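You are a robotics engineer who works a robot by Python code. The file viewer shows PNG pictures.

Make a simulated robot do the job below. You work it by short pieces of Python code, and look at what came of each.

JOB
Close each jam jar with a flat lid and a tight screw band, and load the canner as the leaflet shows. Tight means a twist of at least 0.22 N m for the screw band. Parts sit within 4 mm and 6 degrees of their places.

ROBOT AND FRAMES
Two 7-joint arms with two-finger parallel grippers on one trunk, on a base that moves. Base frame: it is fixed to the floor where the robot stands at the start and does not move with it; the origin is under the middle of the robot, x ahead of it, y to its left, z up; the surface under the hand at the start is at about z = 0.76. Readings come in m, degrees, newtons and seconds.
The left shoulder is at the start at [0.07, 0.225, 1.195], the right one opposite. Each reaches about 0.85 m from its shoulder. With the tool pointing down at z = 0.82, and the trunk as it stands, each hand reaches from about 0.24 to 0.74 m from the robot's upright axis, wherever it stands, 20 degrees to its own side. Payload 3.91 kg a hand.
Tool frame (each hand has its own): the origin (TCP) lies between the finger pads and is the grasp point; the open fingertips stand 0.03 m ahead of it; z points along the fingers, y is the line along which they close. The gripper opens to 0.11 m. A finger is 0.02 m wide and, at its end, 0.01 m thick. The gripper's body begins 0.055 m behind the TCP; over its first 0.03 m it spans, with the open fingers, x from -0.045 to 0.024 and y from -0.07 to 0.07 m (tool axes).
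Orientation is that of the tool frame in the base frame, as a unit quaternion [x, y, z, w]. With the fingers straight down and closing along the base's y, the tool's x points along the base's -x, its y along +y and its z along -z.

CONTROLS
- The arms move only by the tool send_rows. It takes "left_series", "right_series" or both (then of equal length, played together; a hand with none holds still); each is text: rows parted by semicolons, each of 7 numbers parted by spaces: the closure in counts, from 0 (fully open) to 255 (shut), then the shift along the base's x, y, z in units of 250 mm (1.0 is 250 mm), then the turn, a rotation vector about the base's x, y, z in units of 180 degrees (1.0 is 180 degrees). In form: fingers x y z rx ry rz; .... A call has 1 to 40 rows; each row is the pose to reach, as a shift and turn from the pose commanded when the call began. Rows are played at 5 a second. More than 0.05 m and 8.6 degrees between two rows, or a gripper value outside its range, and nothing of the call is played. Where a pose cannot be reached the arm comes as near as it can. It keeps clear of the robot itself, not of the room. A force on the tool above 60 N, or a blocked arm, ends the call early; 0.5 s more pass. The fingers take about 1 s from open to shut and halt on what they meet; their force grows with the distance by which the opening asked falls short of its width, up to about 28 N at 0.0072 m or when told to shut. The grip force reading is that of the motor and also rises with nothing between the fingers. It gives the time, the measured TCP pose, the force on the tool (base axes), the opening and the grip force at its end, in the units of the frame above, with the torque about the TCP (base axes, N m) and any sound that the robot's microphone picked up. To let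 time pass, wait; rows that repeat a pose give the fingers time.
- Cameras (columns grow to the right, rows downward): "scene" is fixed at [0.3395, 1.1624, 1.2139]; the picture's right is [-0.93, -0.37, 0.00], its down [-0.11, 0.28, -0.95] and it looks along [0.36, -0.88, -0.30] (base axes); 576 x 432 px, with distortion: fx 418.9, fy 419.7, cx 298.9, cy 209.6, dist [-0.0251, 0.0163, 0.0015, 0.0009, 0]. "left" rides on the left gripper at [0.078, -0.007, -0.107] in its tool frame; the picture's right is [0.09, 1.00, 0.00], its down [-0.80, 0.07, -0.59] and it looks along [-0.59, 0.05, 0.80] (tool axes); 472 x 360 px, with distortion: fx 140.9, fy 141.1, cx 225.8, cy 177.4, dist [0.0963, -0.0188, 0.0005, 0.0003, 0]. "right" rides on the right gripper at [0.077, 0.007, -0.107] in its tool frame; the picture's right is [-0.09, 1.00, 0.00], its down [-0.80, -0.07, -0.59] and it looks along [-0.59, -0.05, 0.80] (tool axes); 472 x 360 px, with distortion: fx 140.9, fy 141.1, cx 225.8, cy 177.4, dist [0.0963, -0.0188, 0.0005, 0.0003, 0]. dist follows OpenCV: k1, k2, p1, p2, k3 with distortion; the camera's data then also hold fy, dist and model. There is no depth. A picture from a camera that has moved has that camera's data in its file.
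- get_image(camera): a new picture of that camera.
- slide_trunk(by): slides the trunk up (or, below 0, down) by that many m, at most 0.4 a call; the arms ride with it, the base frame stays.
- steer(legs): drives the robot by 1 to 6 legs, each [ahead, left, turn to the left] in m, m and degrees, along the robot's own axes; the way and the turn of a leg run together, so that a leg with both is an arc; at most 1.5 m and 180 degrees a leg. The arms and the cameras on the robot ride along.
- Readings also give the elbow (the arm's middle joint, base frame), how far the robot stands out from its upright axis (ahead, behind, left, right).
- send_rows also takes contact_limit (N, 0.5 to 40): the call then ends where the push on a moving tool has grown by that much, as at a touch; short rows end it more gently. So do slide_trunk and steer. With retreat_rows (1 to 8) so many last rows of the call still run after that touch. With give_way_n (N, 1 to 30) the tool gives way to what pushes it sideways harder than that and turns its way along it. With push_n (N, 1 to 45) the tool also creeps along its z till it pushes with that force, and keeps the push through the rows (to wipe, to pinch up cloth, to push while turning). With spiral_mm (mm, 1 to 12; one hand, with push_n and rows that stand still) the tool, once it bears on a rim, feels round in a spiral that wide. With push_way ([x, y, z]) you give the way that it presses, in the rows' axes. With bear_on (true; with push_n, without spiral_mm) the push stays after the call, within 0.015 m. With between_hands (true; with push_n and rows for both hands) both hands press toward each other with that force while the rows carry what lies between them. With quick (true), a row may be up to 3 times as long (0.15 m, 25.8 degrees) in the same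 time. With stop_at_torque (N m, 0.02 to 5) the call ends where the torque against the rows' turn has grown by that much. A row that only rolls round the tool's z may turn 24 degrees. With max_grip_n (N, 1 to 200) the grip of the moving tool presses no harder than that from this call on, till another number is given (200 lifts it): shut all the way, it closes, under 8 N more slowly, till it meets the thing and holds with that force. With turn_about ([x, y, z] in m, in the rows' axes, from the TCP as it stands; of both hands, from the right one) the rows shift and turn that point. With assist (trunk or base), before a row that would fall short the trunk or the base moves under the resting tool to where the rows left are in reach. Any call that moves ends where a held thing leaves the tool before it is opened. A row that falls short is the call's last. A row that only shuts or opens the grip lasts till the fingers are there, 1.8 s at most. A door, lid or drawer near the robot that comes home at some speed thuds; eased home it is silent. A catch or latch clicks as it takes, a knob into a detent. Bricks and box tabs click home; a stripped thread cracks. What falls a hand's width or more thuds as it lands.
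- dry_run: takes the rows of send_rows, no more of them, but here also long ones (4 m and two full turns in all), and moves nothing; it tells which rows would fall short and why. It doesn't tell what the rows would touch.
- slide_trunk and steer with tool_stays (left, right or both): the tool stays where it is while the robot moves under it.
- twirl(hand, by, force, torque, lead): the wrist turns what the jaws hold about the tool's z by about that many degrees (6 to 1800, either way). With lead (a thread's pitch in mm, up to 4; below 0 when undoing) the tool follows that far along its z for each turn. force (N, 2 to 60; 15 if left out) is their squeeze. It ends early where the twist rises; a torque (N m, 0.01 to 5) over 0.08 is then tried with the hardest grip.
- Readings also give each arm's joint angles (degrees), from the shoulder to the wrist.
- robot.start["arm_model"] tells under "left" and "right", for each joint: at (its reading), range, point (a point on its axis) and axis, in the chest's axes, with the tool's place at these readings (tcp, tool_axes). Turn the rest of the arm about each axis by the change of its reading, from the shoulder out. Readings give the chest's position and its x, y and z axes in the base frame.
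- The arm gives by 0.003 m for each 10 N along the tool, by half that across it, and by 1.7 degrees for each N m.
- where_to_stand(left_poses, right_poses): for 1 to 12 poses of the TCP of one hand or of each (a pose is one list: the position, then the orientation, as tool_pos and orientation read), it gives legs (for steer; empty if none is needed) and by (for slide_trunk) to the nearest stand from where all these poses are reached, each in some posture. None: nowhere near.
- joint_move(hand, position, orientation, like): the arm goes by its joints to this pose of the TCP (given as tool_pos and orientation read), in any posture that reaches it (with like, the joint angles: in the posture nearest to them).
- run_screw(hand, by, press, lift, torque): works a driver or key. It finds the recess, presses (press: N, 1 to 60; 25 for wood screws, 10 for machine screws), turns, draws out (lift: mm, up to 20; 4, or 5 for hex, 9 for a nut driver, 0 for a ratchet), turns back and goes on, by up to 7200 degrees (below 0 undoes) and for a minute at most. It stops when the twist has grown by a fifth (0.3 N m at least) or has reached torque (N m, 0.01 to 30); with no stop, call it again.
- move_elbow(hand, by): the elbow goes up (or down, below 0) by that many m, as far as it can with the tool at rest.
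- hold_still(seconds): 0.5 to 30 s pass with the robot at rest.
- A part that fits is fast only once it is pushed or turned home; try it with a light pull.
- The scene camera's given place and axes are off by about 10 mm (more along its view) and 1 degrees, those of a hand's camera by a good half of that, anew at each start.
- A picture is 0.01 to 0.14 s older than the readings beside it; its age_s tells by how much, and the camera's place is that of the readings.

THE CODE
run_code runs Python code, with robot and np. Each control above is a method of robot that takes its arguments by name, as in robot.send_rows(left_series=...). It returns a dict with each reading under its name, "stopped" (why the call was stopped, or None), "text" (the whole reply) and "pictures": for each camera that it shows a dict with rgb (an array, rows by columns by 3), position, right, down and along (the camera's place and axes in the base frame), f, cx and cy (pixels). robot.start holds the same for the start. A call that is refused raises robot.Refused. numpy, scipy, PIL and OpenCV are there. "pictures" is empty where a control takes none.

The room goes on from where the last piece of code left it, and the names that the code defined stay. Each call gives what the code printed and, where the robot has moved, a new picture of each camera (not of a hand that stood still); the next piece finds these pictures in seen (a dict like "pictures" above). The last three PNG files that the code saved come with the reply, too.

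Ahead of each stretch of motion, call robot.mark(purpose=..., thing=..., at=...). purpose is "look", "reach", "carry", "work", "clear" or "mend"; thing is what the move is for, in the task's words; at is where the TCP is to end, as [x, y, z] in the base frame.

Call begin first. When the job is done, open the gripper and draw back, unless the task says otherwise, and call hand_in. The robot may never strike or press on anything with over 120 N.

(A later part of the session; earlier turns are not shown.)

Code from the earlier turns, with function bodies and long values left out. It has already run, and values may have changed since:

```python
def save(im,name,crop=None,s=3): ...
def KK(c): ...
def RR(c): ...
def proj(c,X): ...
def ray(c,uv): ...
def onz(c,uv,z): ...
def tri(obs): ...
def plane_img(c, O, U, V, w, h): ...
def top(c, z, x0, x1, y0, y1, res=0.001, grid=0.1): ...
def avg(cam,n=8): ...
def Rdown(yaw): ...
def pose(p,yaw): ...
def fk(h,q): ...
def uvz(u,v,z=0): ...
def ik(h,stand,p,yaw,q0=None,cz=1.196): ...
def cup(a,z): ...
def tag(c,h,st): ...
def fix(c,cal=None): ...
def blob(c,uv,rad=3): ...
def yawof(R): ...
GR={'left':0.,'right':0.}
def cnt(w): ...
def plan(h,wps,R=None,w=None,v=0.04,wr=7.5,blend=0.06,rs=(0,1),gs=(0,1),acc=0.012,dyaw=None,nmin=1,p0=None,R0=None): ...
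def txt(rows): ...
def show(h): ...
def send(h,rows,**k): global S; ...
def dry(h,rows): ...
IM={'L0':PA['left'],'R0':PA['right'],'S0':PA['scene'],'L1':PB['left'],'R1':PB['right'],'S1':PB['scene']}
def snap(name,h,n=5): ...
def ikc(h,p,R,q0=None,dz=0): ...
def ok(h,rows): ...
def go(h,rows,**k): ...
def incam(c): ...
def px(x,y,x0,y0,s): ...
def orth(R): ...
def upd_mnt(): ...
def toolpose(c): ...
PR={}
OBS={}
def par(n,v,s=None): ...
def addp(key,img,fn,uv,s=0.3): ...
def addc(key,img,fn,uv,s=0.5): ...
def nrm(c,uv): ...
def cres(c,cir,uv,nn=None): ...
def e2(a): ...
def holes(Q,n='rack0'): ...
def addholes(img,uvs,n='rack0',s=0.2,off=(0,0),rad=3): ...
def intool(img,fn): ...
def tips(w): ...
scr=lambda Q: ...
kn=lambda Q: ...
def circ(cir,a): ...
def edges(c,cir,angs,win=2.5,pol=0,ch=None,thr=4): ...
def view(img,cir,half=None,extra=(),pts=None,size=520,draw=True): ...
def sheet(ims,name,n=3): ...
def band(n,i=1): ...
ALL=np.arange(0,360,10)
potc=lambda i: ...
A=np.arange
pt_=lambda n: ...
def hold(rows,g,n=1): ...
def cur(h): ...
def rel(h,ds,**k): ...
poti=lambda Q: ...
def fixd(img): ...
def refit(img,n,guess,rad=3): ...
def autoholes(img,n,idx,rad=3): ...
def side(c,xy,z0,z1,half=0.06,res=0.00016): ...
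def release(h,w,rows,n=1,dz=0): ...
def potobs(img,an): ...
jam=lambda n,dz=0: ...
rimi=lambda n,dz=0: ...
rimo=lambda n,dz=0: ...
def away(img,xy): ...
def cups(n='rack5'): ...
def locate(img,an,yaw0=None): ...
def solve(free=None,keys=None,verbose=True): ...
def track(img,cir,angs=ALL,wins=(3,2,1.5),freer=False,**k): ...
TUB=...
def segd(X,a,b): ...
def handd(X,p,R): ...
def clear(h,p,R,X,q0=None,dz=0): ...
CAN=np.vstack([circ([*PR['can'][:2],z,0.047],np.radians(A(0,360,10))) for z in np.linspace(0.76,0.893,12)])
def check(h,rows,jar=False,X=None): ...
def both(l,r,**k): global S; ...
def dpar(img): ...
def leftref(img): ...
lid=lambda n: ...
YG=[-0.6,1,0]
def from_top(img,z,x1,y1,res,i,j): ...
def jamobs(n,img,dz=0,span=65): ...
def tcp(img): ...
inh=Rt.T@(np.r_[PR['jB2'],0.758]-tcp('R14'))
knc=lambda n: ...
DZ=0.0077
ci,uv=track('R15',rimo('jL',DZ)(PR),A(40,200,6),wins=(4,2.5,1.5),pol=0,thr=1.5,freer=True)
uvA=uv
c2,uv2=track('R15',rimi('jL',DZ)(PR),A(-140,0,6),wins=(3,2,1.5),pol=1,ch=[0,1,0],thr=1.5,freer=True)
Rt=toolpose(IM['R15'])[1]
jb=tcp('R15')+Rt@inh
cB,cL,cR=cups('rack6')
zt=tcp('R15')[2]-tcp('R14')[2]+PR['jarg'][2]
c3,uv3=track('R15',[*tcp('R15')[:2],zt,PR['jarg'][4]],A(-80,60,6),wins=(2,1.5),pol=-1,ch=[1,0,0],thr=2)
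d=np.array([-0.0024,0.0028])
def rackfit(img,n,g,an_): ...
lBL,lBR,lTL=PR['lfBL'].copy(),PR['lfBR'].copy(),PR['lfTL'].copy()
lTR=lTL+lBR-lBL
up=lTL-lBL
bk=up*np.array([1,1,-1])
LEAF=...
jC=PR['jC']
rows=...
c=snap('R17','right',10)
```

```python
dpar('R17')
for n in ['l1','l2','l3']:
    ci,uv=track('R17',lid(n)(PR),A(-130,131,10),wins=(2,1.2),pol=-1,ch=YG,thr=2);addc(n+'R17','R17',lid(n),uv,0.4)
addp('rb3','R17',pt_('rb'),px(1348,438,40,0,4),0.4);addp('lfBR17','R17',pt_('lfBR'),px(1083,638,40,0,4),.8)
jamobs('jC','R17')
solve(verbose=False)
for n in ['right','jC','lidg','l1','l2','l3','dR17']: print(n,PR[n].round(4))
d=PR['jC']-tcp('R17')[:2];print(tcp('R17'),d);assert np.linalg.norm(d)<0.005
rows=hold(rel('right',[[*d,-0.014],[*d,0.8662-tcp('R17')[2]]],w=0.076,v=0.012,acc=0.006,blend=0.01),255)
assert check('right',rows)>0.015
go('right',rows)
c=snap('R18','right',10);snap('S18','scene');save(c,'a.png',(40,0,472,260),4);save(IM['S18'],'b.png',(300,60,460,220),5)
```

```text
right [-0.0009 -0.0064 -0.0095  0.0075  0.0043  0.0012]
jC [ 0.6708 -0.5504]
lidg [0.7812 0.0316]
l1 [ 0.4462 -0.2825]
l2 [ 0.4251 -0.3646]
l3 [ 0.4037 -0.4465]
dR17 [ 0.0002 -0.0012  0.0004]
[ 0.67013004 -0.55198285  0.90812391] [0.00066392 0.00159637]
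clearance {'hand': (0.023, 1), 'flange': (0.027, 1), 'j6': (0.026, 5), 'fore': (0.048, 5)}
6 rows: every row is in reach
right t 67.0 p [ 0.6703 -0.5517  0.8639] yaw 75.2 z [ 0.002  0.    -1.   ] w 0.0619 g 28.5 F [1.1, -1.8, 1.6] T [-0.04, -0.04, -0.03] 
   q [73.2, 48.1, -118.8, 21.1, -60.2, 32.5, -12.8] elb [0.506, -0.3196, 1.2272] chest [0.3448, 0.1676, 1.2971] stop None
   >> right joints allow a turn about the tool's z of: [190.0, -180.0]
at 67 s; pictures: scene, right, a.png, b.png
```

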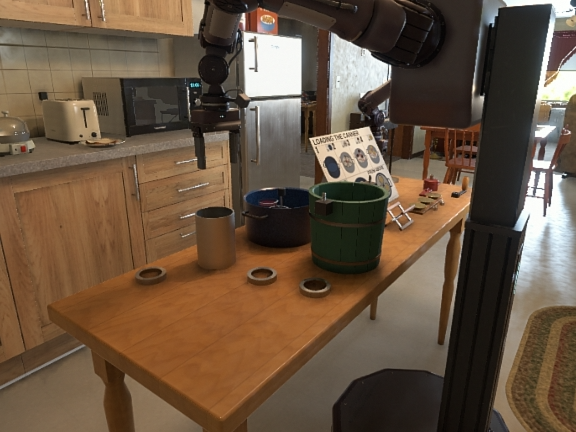

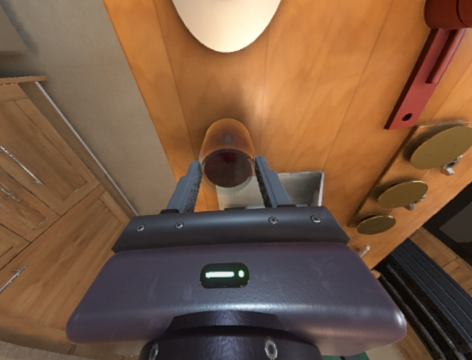

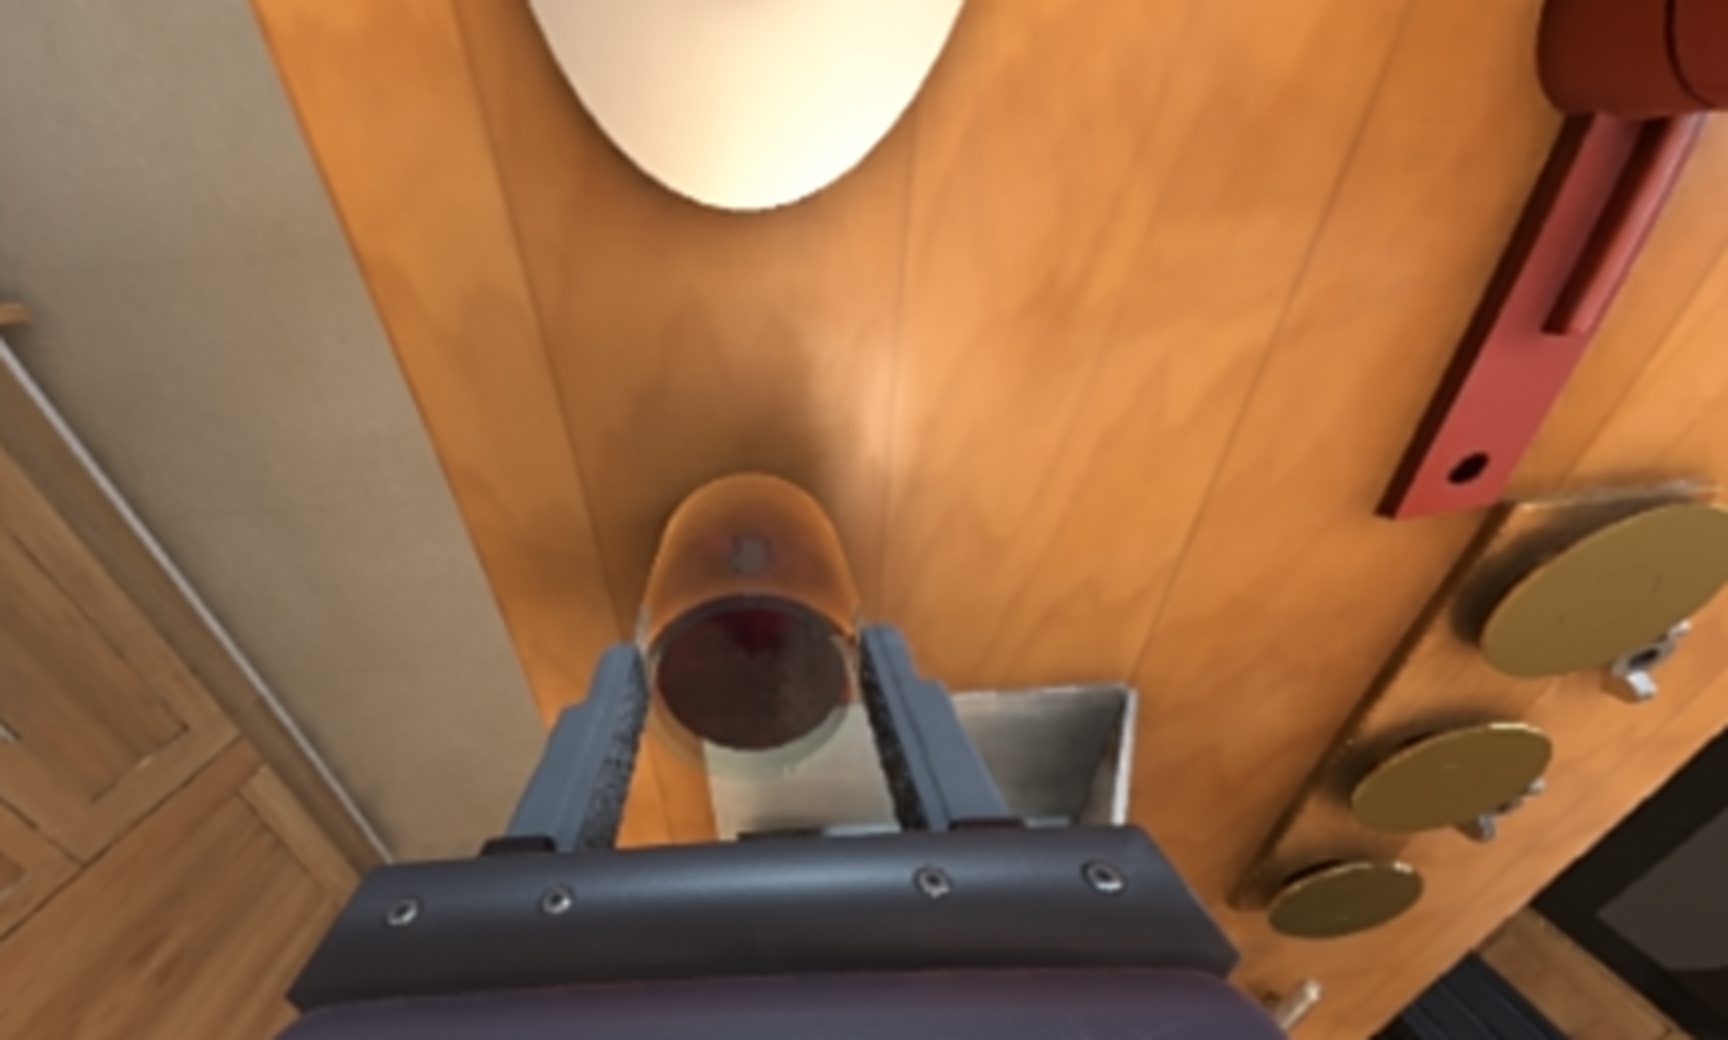

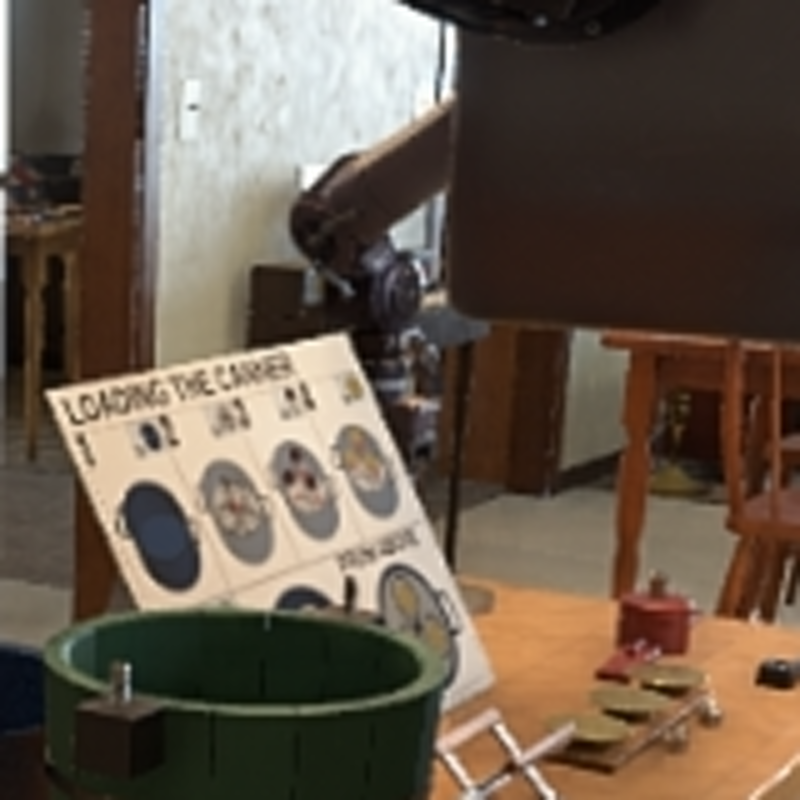

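```python
cB,cL,cR=cups('rack7')
robot.mark(purpose='carry',thing='jam jar',at=[*map(float,cR),0.872])
go('right',rel('right',[[-0.001,-0.002,0.02]],v=0.007,acc=0.003))
c=snap('R19','right',10)
def inhand(img,g):
    c=fix(IM[img]);p,R=toolpose(IM[img]);F=np.diag([-1.,1,-1])
    d=dict(c);d['position']=F@R.T@(c['position']-p)
    for k in('right','down','along'): d[k]=F@R.T@c[k]
    return d   # camera in a frame with the tool at the origin, pointing down, yaw 0
for k in ['R18','R19']:
    d=inhand(k,0);ci,uv=track(d,[0,0,PR['jarg'][0]-0.8639,0.0265],A(-60,61,6),wins=(3,1.5),pol=1,ch=[0,1,0],thr=2);print(k,ci)
sheet([view(inhand(k,0),[0,0,-0.016,0.0305],0.06,extra=[[0,0,-0.101,0.035]],size=600) for k in['R18','R19']],'a.png')
```

```text
5 rows: every row is in reach
right t 68.3 p [ 0.6687 -0.5542  0.8819] yaw 75.1 z [-0.     0.003 -1.   ] w 0.0619 g 28.5 F [0.3, -0.4, -3.2] T [-0.01, -0.01, 0.03] 
   q [76.6, 51.0, -117.2, 24.9, -63.5, 29.2, -14.7] elb [0.4999, -0.3237, 1.2439] chest [0.3439, 0.166, 1.2988] stop None
   >> right joints allow a turn about the tool's z of: [190.0, -180.0]
R18 [ 0.00189944 -0.00013788 -0.02472911  0.02650022]
R19 [ 0.00189396 -0.00009458 -0.02472911  0.02650031]
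at 68 s; pictures: scene, right, a.png
```

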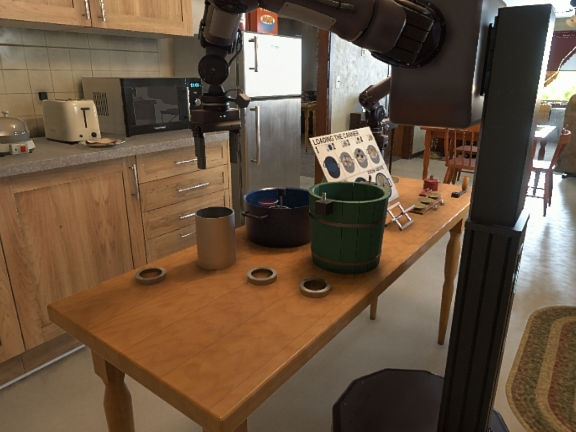

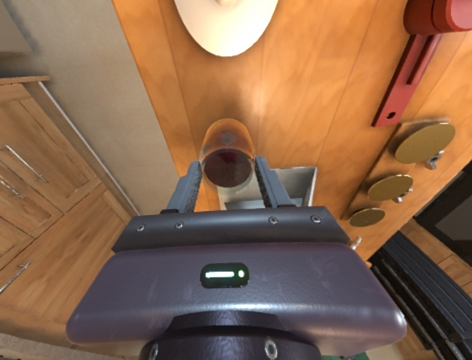

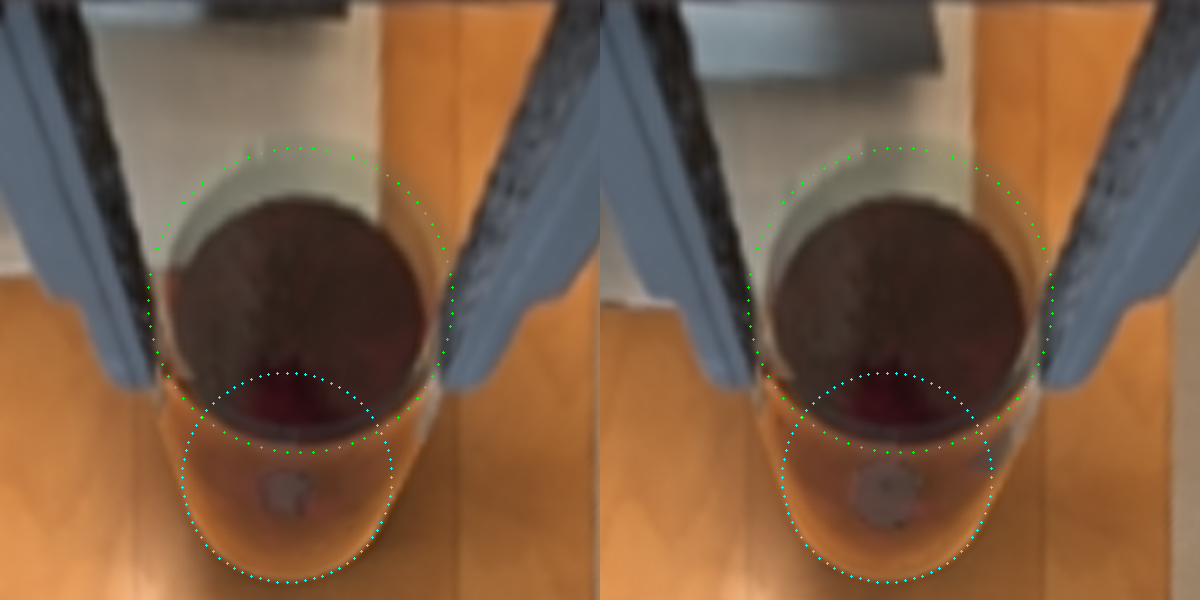

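```python
inh=np.array([-0.0012,0,0.106]);o=(cR-PR['rack7'][:2])/0.052;tg=cR-Rdown(45).apply(inh)[:2]
rows=plan('right',[[0.65,-0.556,0.94],[0.51,-0.53,0.955],[0.535,-0.33,0.965],[0.59,-0.13,0.99],[0.66,0.0,1.005],[*(tg+0.007*o),1.005],[*(tg+0.007*o),0.935],[*(tg+0.001*o),0.897]],Rdown(45),v=0.03,acc=0.006,blend=[0.04,0.08,0.08,0.07,0.05,0.025,0.02],rs=(0.35,0.8))
assert check('right',rows,jar=True)>0.018
go('right',rows)
c=snap('R20','right',10);snap('L20','left',10);save(c,'a.png',(90,0,370,220),5);save(IM['L20'],'b.png',(0,0,240,200),5)
def locate(img,an_):
    dpar(img);potobs(img,an_);solve(['d'+img],['poto'+img]);print('tcp',tcp(img).round(4));return tcp(img),toolpose(IM[img])[1]
p,Rt=locate('R20',np.r_[A(140,235,4),A(275,310,4)]);jb=p+Rt@inh;print(jb,cR)
sheet([view(fixd('R20'),[*cR,0.780,0.040],0.06,extra=[[jb[0],jb[1],jb[2]+.005,0.035]],size=600),view(inhand('R20',0),[0,0,-0.016,0.0305],0.06,extra=[[0,0,-0.101,0.035]],size=600),view(fixd('R20'),[*PR['rack7'][:3],0.099],size=600)],'c.png')
```

```text
clearance {'hand': (0.029, 0), 'flange': (0.033, 0), 'j6': (0.043, 0), 'fore': (0.075, 0), 'jar': (0.034, 9)}
36 rows: every row is in reach
right t 76.7 p [0.7648 0.0739 0.8977] yaw 44.9 z [-0.001 -0.003 -1.   ] w 0.0619 g 28.1 F [-0.1, -0.1, -4.5] T [0.0, 0.02, 0.01] 
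   q [91.4, 7.7, -117.7, 89.5, -62.5, 1.3, 114.4] elb [0.6447, -0.1566, 1.2954] chest [0.3452, 0.1696, 1.2977] stop None
   >> right joints allow a turn about the tool's z of: [70.0, -300.0]
dR20 [ 0.0007 -0.0003  0.    ] +- [0.1 0.1 0.2]
{'potoR20': 0.17}
tcp [0.7654 0.0742 0.8973]
[0.76627269 0.07465931 0.79129587] [0.76653293 0.07381259]
at 77 s; pictures: scene, right, a.png, b.png, c.png
```

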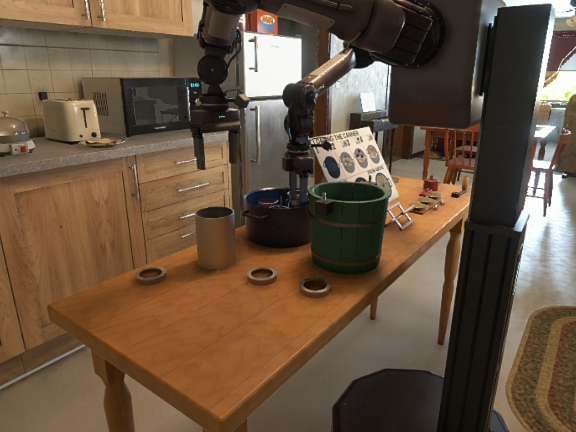

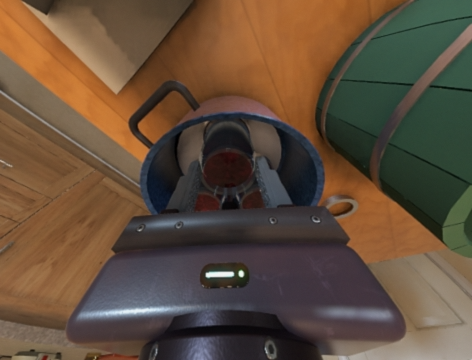

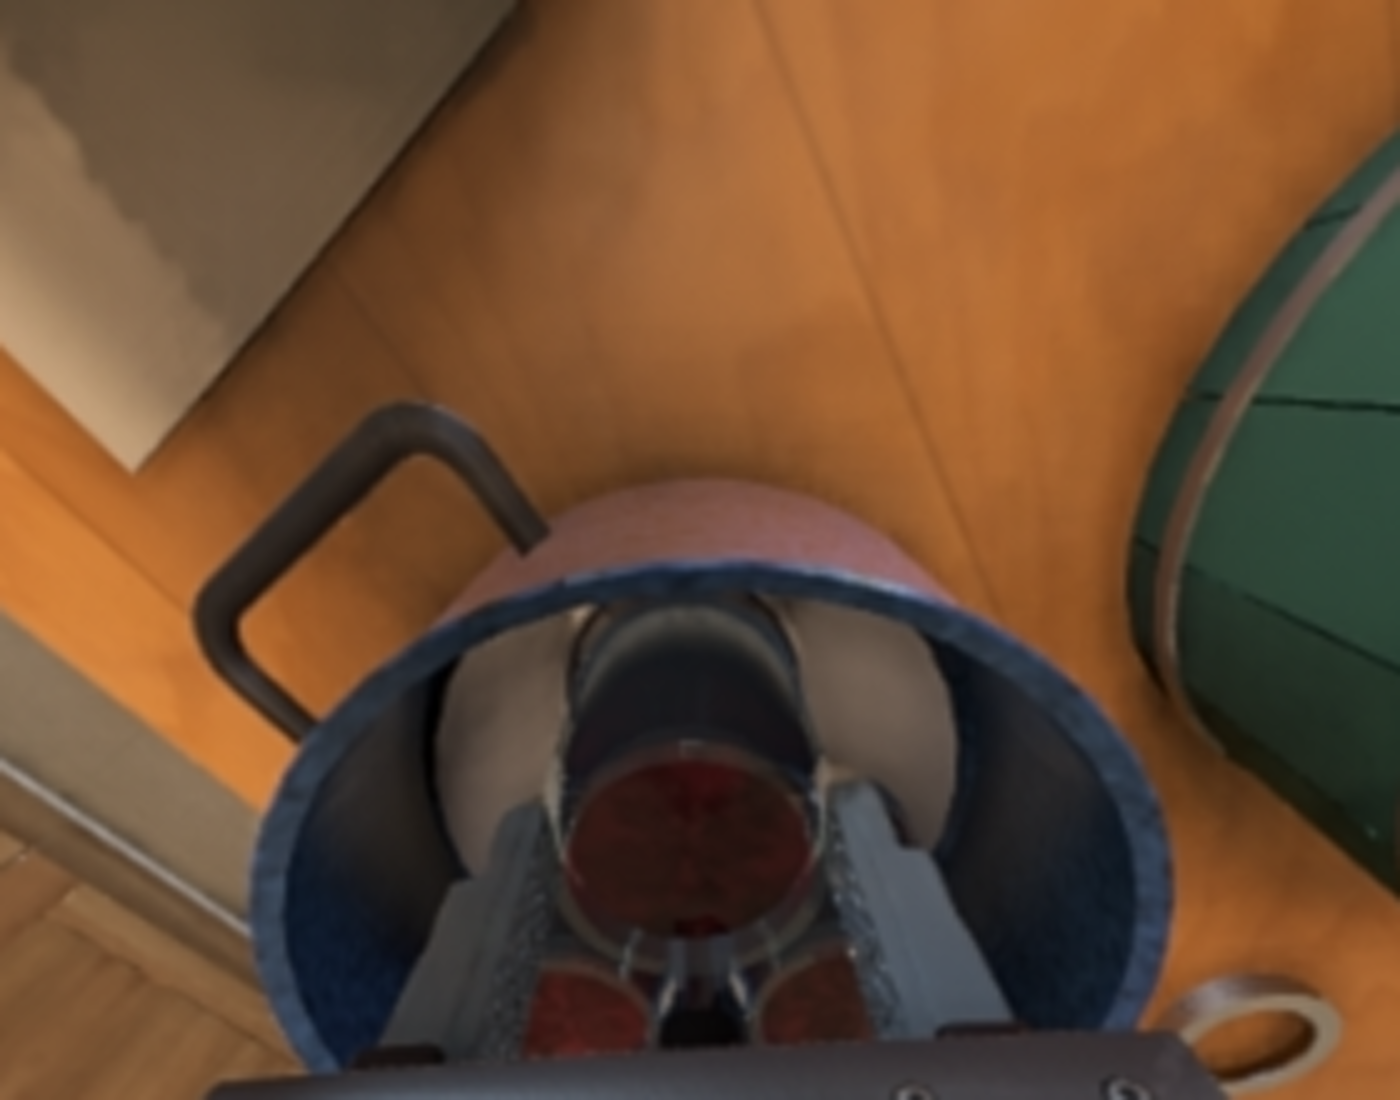

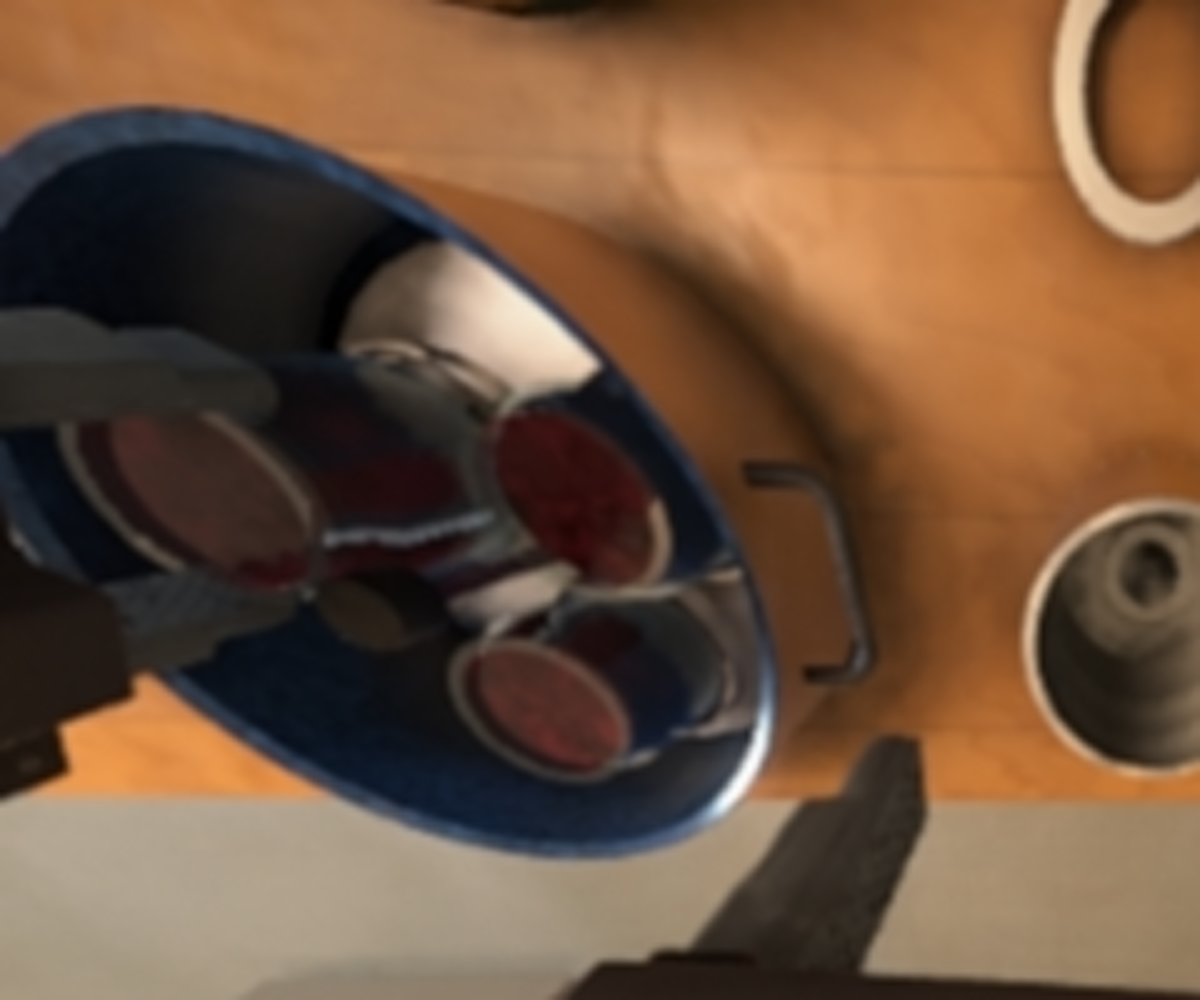

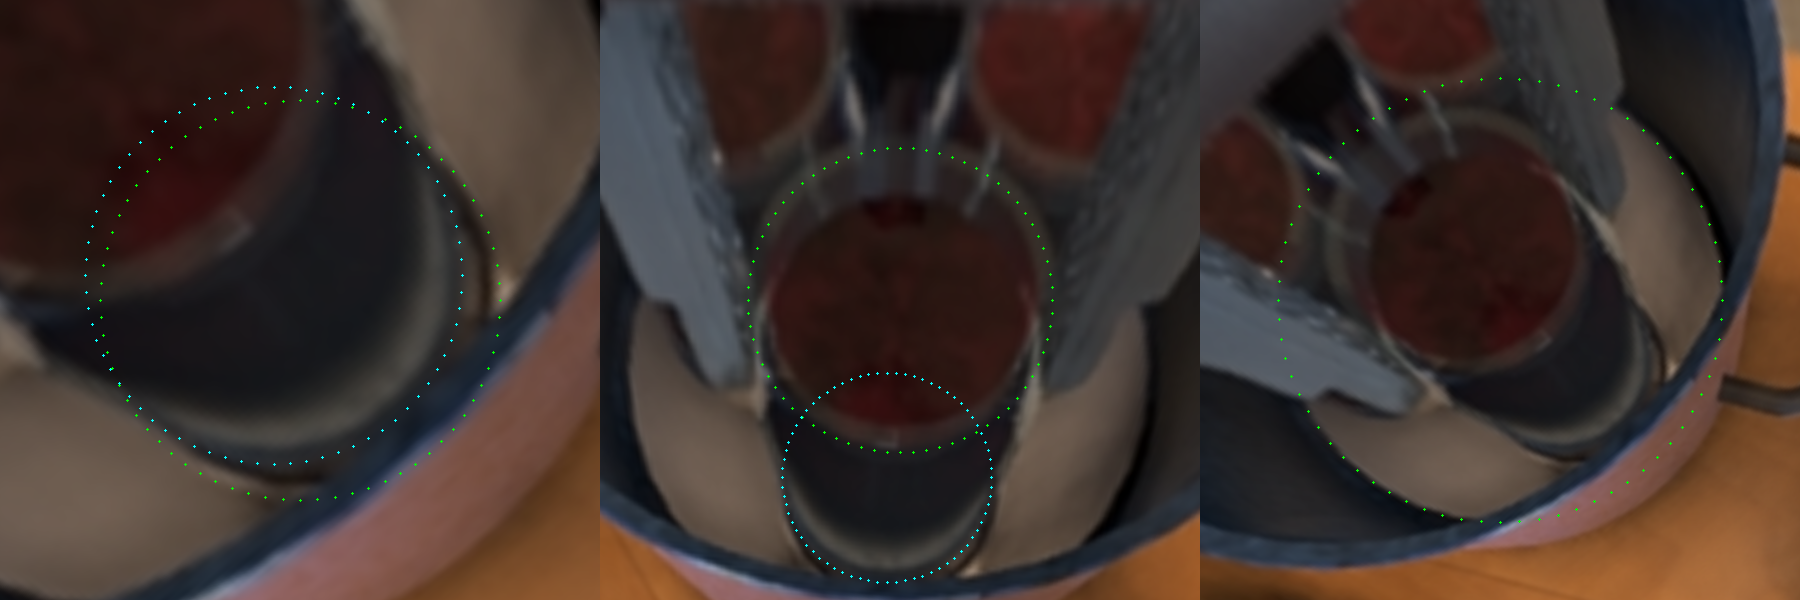

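```python
d=np.array([0.0,-0.0008])
send('right',rel('right',[[*d,-0.005],[*d,-0.032]],v=0.003,acc=0.003,blend=0.002),contact_limit=4)
c=snap('R21','right',10);snap('L21','left',10)
p,Rt=locate('R21',np.r_[A(140,235,4),A(275,310,4)]);jb=p+Rt@inh;print(jb,cR)
# the lids from the side, for their thickness and the stands under them
sheet([side(fixd('R18'),PR['l2'],0.75,0.81,half=0.05,res=0.00015),side(fixd('R14'),PR['l3'],0.75,0.81,half=0.05,res=0.00015),side(fixd('L12'),PR['l1'],0.75,0.81,half=0.05,res=0.00015),side(fixd('S7'),PR['l1'],0.75,0.81,half=0.05,res=0.00015)],'a.png',2)
sheet([view(fixd('R14'),lid('l3')(PR),0.05,size=600),view(fixd('R18'),lid('l2')(PR),0.05,size=600),view(fixd('R18'),lid('l1')(PR),0.05,size=600)],'b.png')
```

```text
right t 79.5 p [0.7651 0.073  0.8695] yaw 44.8 z [-0.    -0.002 -1.   ] w 0.0619 g 28.4 F [-0.3, 0.4, -4.2] T [0.02, 0.02, 0.01] 
   q [88.1, 6.7, -119.2, 86.3, -60.5, -0.3, 112.6] elb [0.6483, -0.1488, 1.2746] chest [0.3453, 0.1697, 1.2977] stop stopped in row 11 (right hand): the force on the tool changed by as much as was asked; the commanded pose now lies on the row's line, as far along as the tool got
   >> right joints allow a turn about the tool's z of: [70.0, -300.0]
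   >> stopped in row 11 (right hand): the force on the tool changed by as much as was asked; the commanded pose now lies on the row's line, as far along as the tool got
dR21 [ 0.0001 -0.0003  0.0011] +- [0.1 0.1 0.2]
{'potoR21': 0.22}
tcp [0.7661 0.0733 0.8702]
[0.76694485 0.07399387 0.76424456] [0.76653293 0.07381259]
at 79 s; pictures: scene, right, a.png, b.png
```

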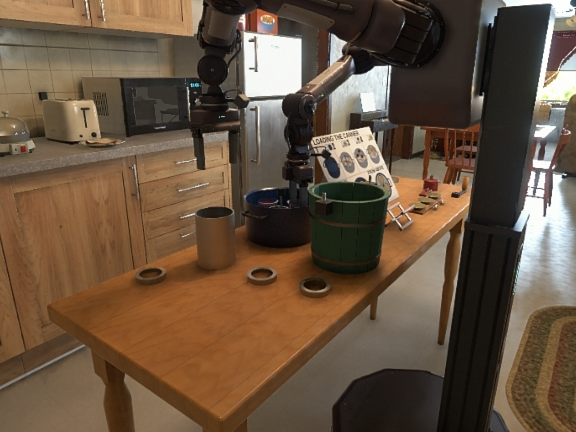

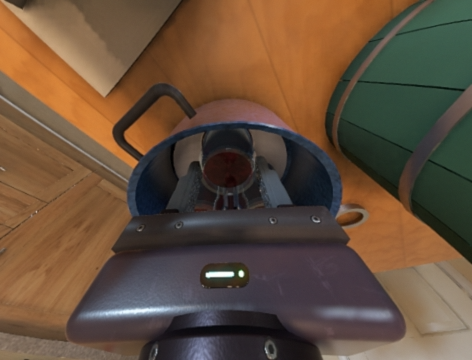

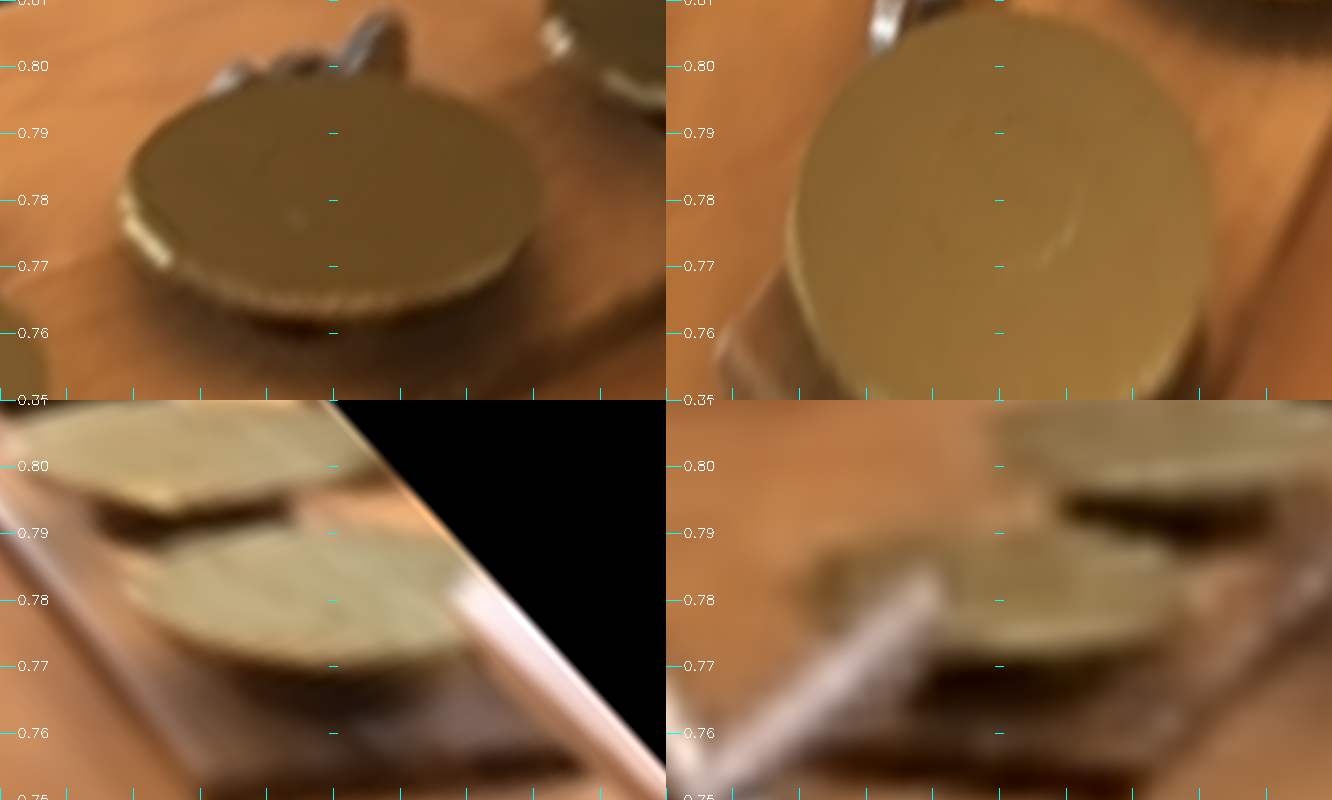

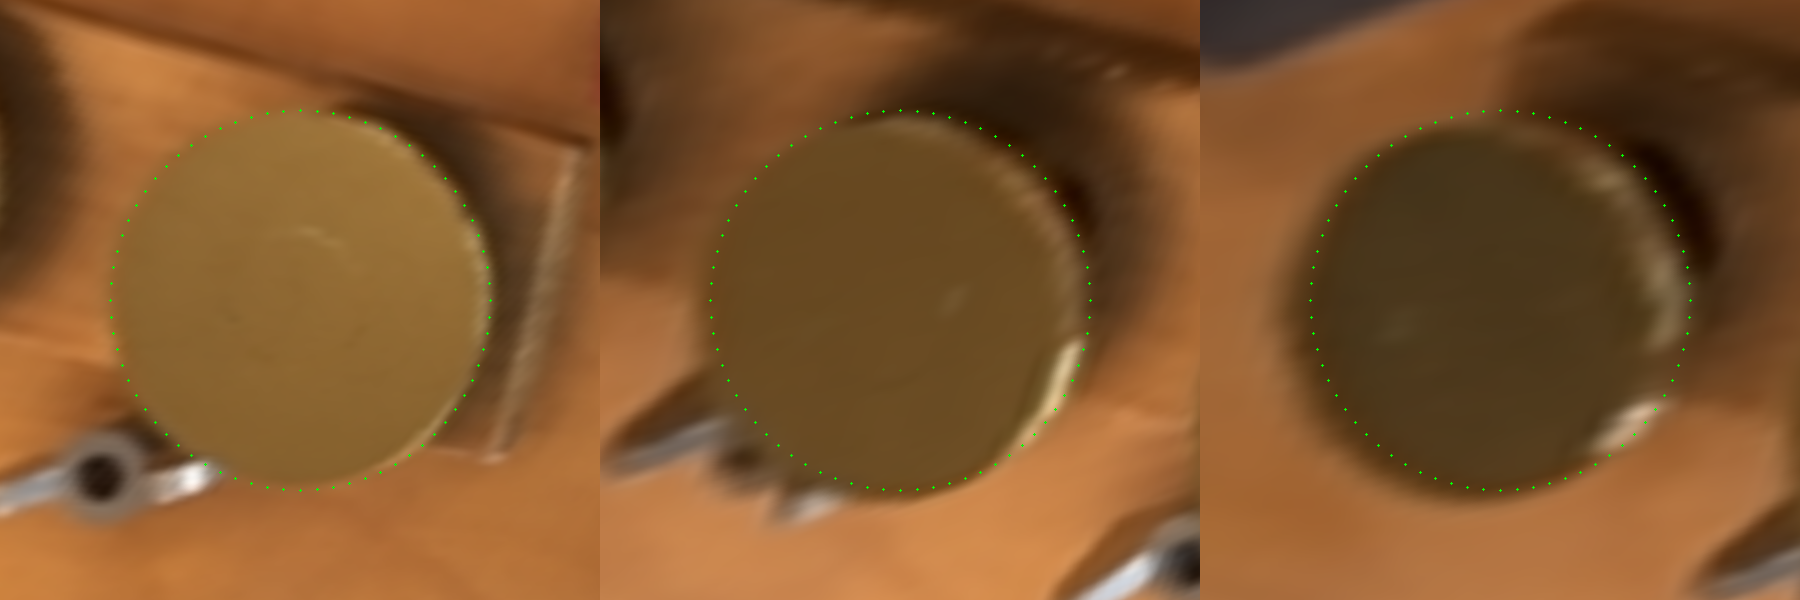

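```python
GR['right']=cnt(0.076);l1=PR['l1']
rows=release('right',0.076,plan('right',[[0.765,0.073,0.945],[0.61,-0.05,0.94],[*l1,0.895],[*l1,0.822]],Rdown(80),blend=[0.025,0.08,0.05],rs=(0.2,0.85),v=0.04,acc=0.01))
assert check('right',rows)>0.02
robot.mark(purpose='reach',thing='flat lid',at=[*map(float,l1),0.808])
go('right',rows)
c=snap('R22','right',10);snap('L22','left',10);save(c,'a.png',(60,0,400,220),5);save(IM['L22'],'b.png',(0,0,240,200),5)
```

```text
clearance {'hand': (0.021, 6), 'flange': (0.089, 5), 'j6': (0.104, 0), 'fore': (0.131, 0)}
20 rows: every row is in reach
right t 85.0 p [ 0.4463 -0.2845  0.8234] yaw 80.0 z [ 0.003 -0.    -1.   ] w 0.0758 g 0.1 F [0.2, -0.9, 0.5] T [-0.02, -0.02, 0.01] 
   q [71.1, 100.2, -124.3, 118.8, -39.5, -19.5, 5.5] elb [0.2542, -0.3467, 1.3024] chest [0.3432, 0.1686, 1.2981] stop None
   >> right joints allow a turn about the tool's z of: [170.0, -180.0]
at 85 s; pictures: scene, right, a.png, b.png
```

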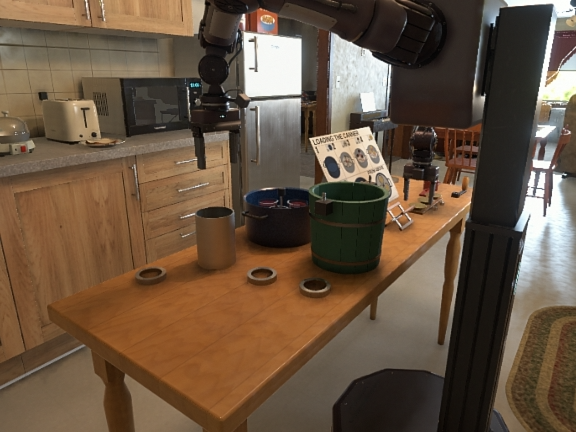

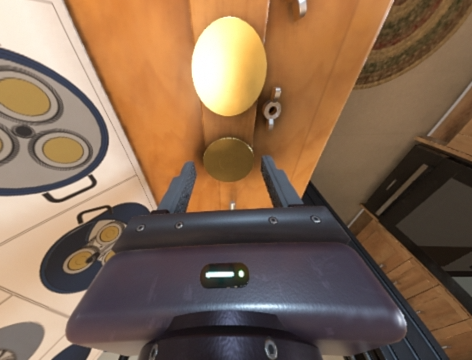

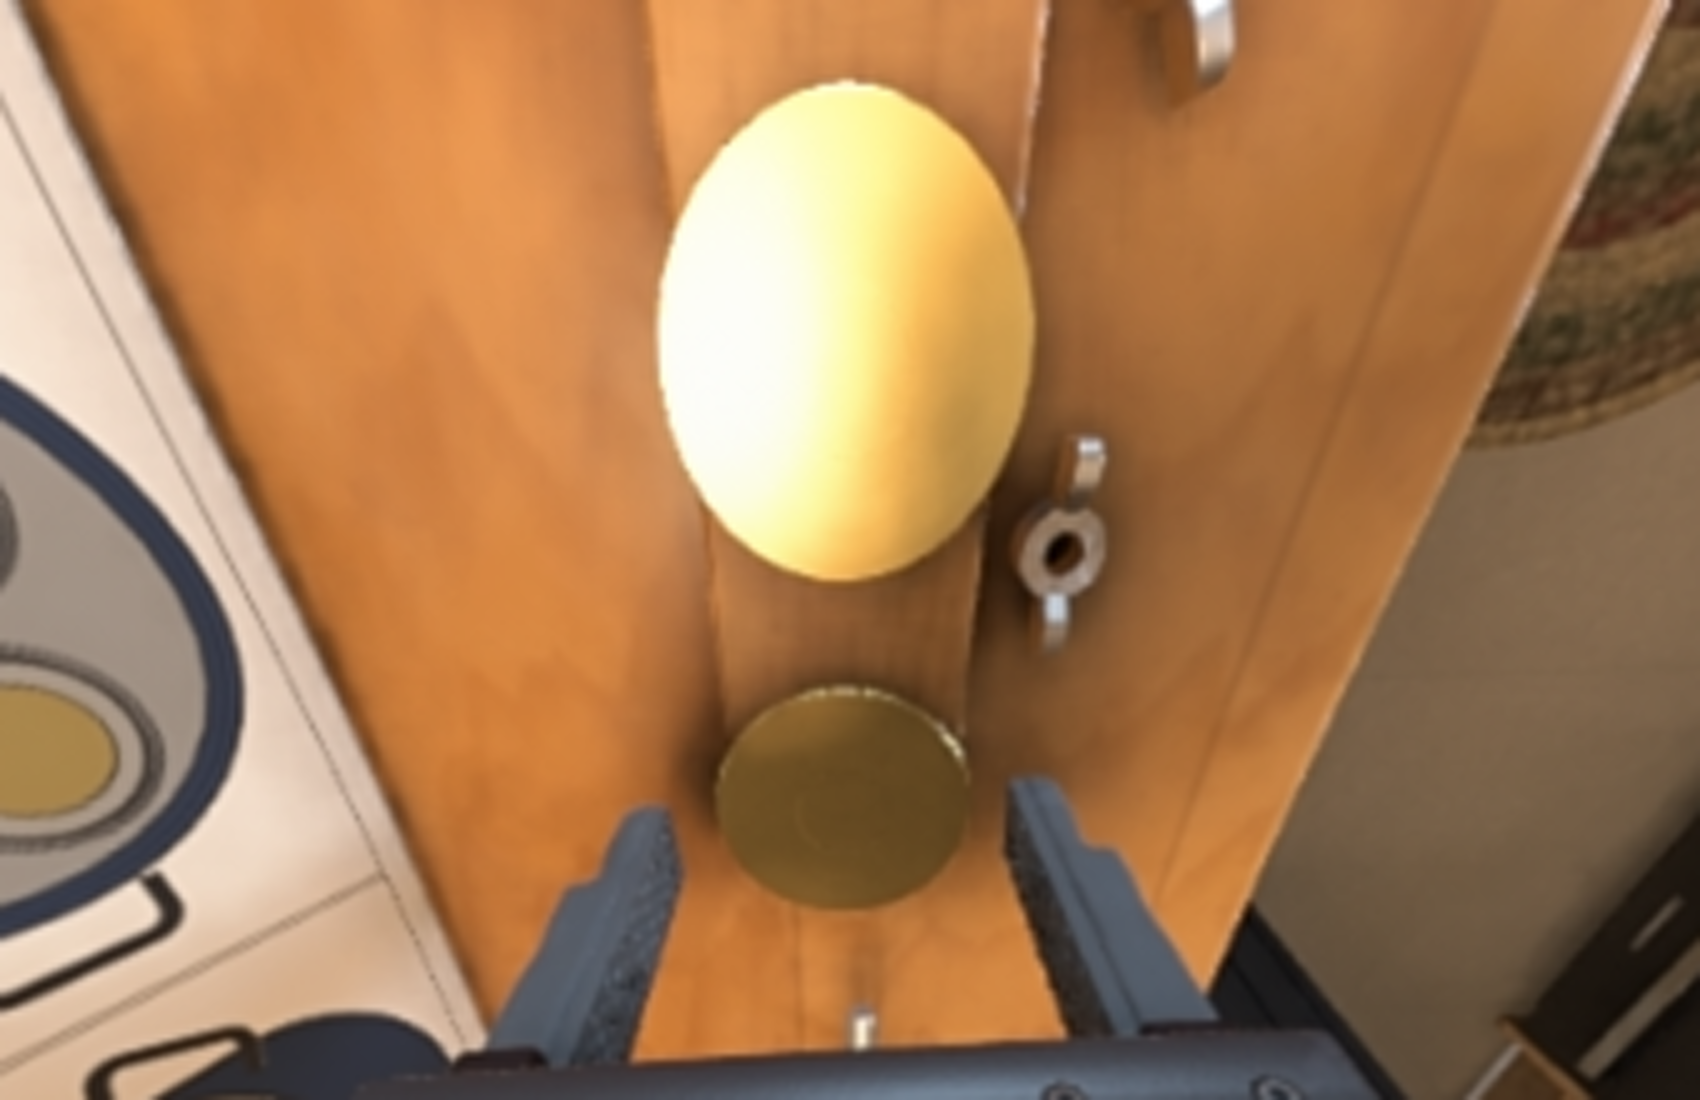

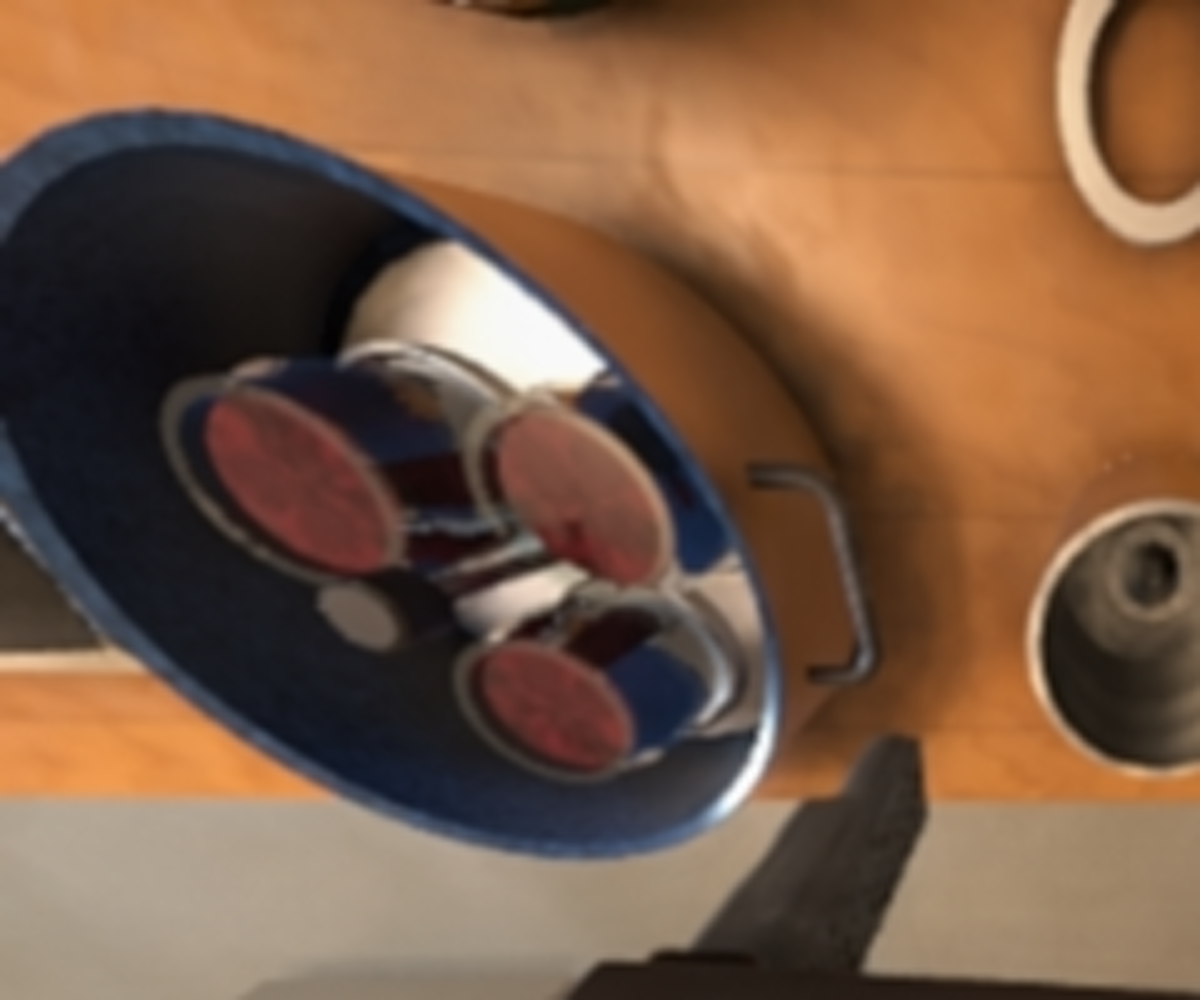

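```python
dpar('R22');dpar('L22');leftref('L22')
for n in ['l1','l2']:
    ci,uv=track('R22',lid(n)(PR),ALL,wins=(3,1.5),pol=-1,ch=YG,thr=2,freer=True);addc(n+'R22','R22',lid(n),uv,0.4);print(ci,len(uv))
addp('wn1_22','R22',pt_('wn1'),px(1063,550,60,0,5),0.5)
addp('tipR22','R22',intool('R22',tips(.076)),[px(x,y,60,0,5) for x,y in [(668,806),(684,868),(1010,779),(1004,846)]],0.6)
par('lidt',[0.002],0.001);par('lidg',[0.7822,0.031],0.01)
lidb=lambda n:(lambda Q:[*Q[n],Q['lidg'][0]-Q['lidt'][0],Q['lidg'][1]])
def split(c,cir,uv):
    X=onz(c,uv,cir[2])[:,:2];nn=X-np.array(cir[:2]);return ((c['position'][:2]-X)*nn).sum(1)>0
for k in [k for k in OBS if k[:2] in('l1','l2','l3')]:
    _,img,fn,uv,s=OBS.pop(k);m=split(fixd(img),fn(PR),uv);s=0.8 if k=='l2R22' else s
    if (~m).sum(): addc(k+'t',img,lid(k[:2]),uv[~m],s)
    if m.sum(): addc(k+'b',img,lidb(k[:2]),uv[m],s)
par('jBk',cups('rack7')[0]);par('jR',cups('rack7')[2])
for n in ['jBk','jR','jL']:
    a0=away('L22',PR[n]);jamobs(n,'L22',DZ) if 0 else None
    ci,uv=track('L22',rimo(n,DZ)(PR),a0+A(-70,71,7),wins=(1.5,1.2),pol=-1,thr=2);addc('rimo22'+n,'L22',rimo(n,DZ),uv,0.5)
    c2,uv=track('L22',rimo(n,DZ)(PR),a0+180+A(-60,61,7),wins=(1.5,1.2),pol=-1,ch=[1,0,0],thr=2);addc('rimn22'+n,'L22',rimo(n,DZ),uv,0.5);print(n,ci.round(4),c2.round(4))
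solve(verbose=False)
for n in ['left','right','tip','pot','rack7','jL','jBk','jR','jarg','lidg','lidt','l1','l2','l3','wn1','wn2','dR22']: print(n,PR[n].round(4))
print(tcp('R22'),cups('rack7'))
print(onz(fixd('R22'),[px(1088,436,60,0,5),px(1052,650,60,0,5),px(1213,85,60,0,5)],0.778))
sheet([view(fixd('R22'),lid('l1')(PR),0.05,extra=[lidb('l1')(PR)],size=600),view(fixd('L22'),[*PR['pot'][:2],0.856,0.001],0.1,extra=[rimo(n,DZ)(PR) for n in ['jBk','jR','jL']],size=600)],'a.png')
```

```text
[ 0.4452469  -0.2837822   0.78123494  0.03082715] 34
[ 0.42435816 -0.36447349  0.78123494  0.03133404] 36
jBk [0.8543 0.0957 0.8563 0.0306] [0.853  0.0986 0.8563 0.0306]
jR [0.7675 0.0731 0.8563 0.0306] [0.7673 0.0754 0.8563 0.0306]
jL [0.7918 0.1601 0.8563 0.0306] [0.7916 0.1619 0.8563 0.0306]
left [ 0.0001  0.0029 -0.003  -0.0024 -0.0075 -0.0022]
right [-0.0009 -0.0064 -0.0097  0.008   0.0043  0.0013]
tip [0.0093 0.0009 0.0306]
pot [0.802  0.1104 0.8771 0.1055 0.1116]
rack7 [ 0.8035  0.1103  0.7659 -0.2682]
jL [0.7911 0.1603]
jBk [0.8532 0.0963]
jR [0.7667 0.0732]
jarg [0.8389 0.0267 0.8481 0.0265 0.0313]
lidg [0.7808 0.0316]
lidt [-0.0003]
l1 [ 0.4461 -0.2826]
l2 [ 0.425  -0.3646]
l3 [ 0.4037 -0.4466]
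wn1 [ 0.3876 -0.324   0.7691]
wn2 [ 0.3672 -0.4013  0.7687]
dR22 [ 0.0005 -0.0006  0.0014]
[ 0.44682969 -0.2845448   0.82486022] [array([0.85367724, 0.09650871]), array([0.79038802, 0.16060898]), array([0.76652017, 0.07374878])]
[[ 0.38410294 -0.34428832  0.778     ]
 [ 0.3926712  -0.30716386  0.778     ]
 [ 0.36626274 -0.3811078   0.778     ]]
at 85 s; pictures: a.png
```

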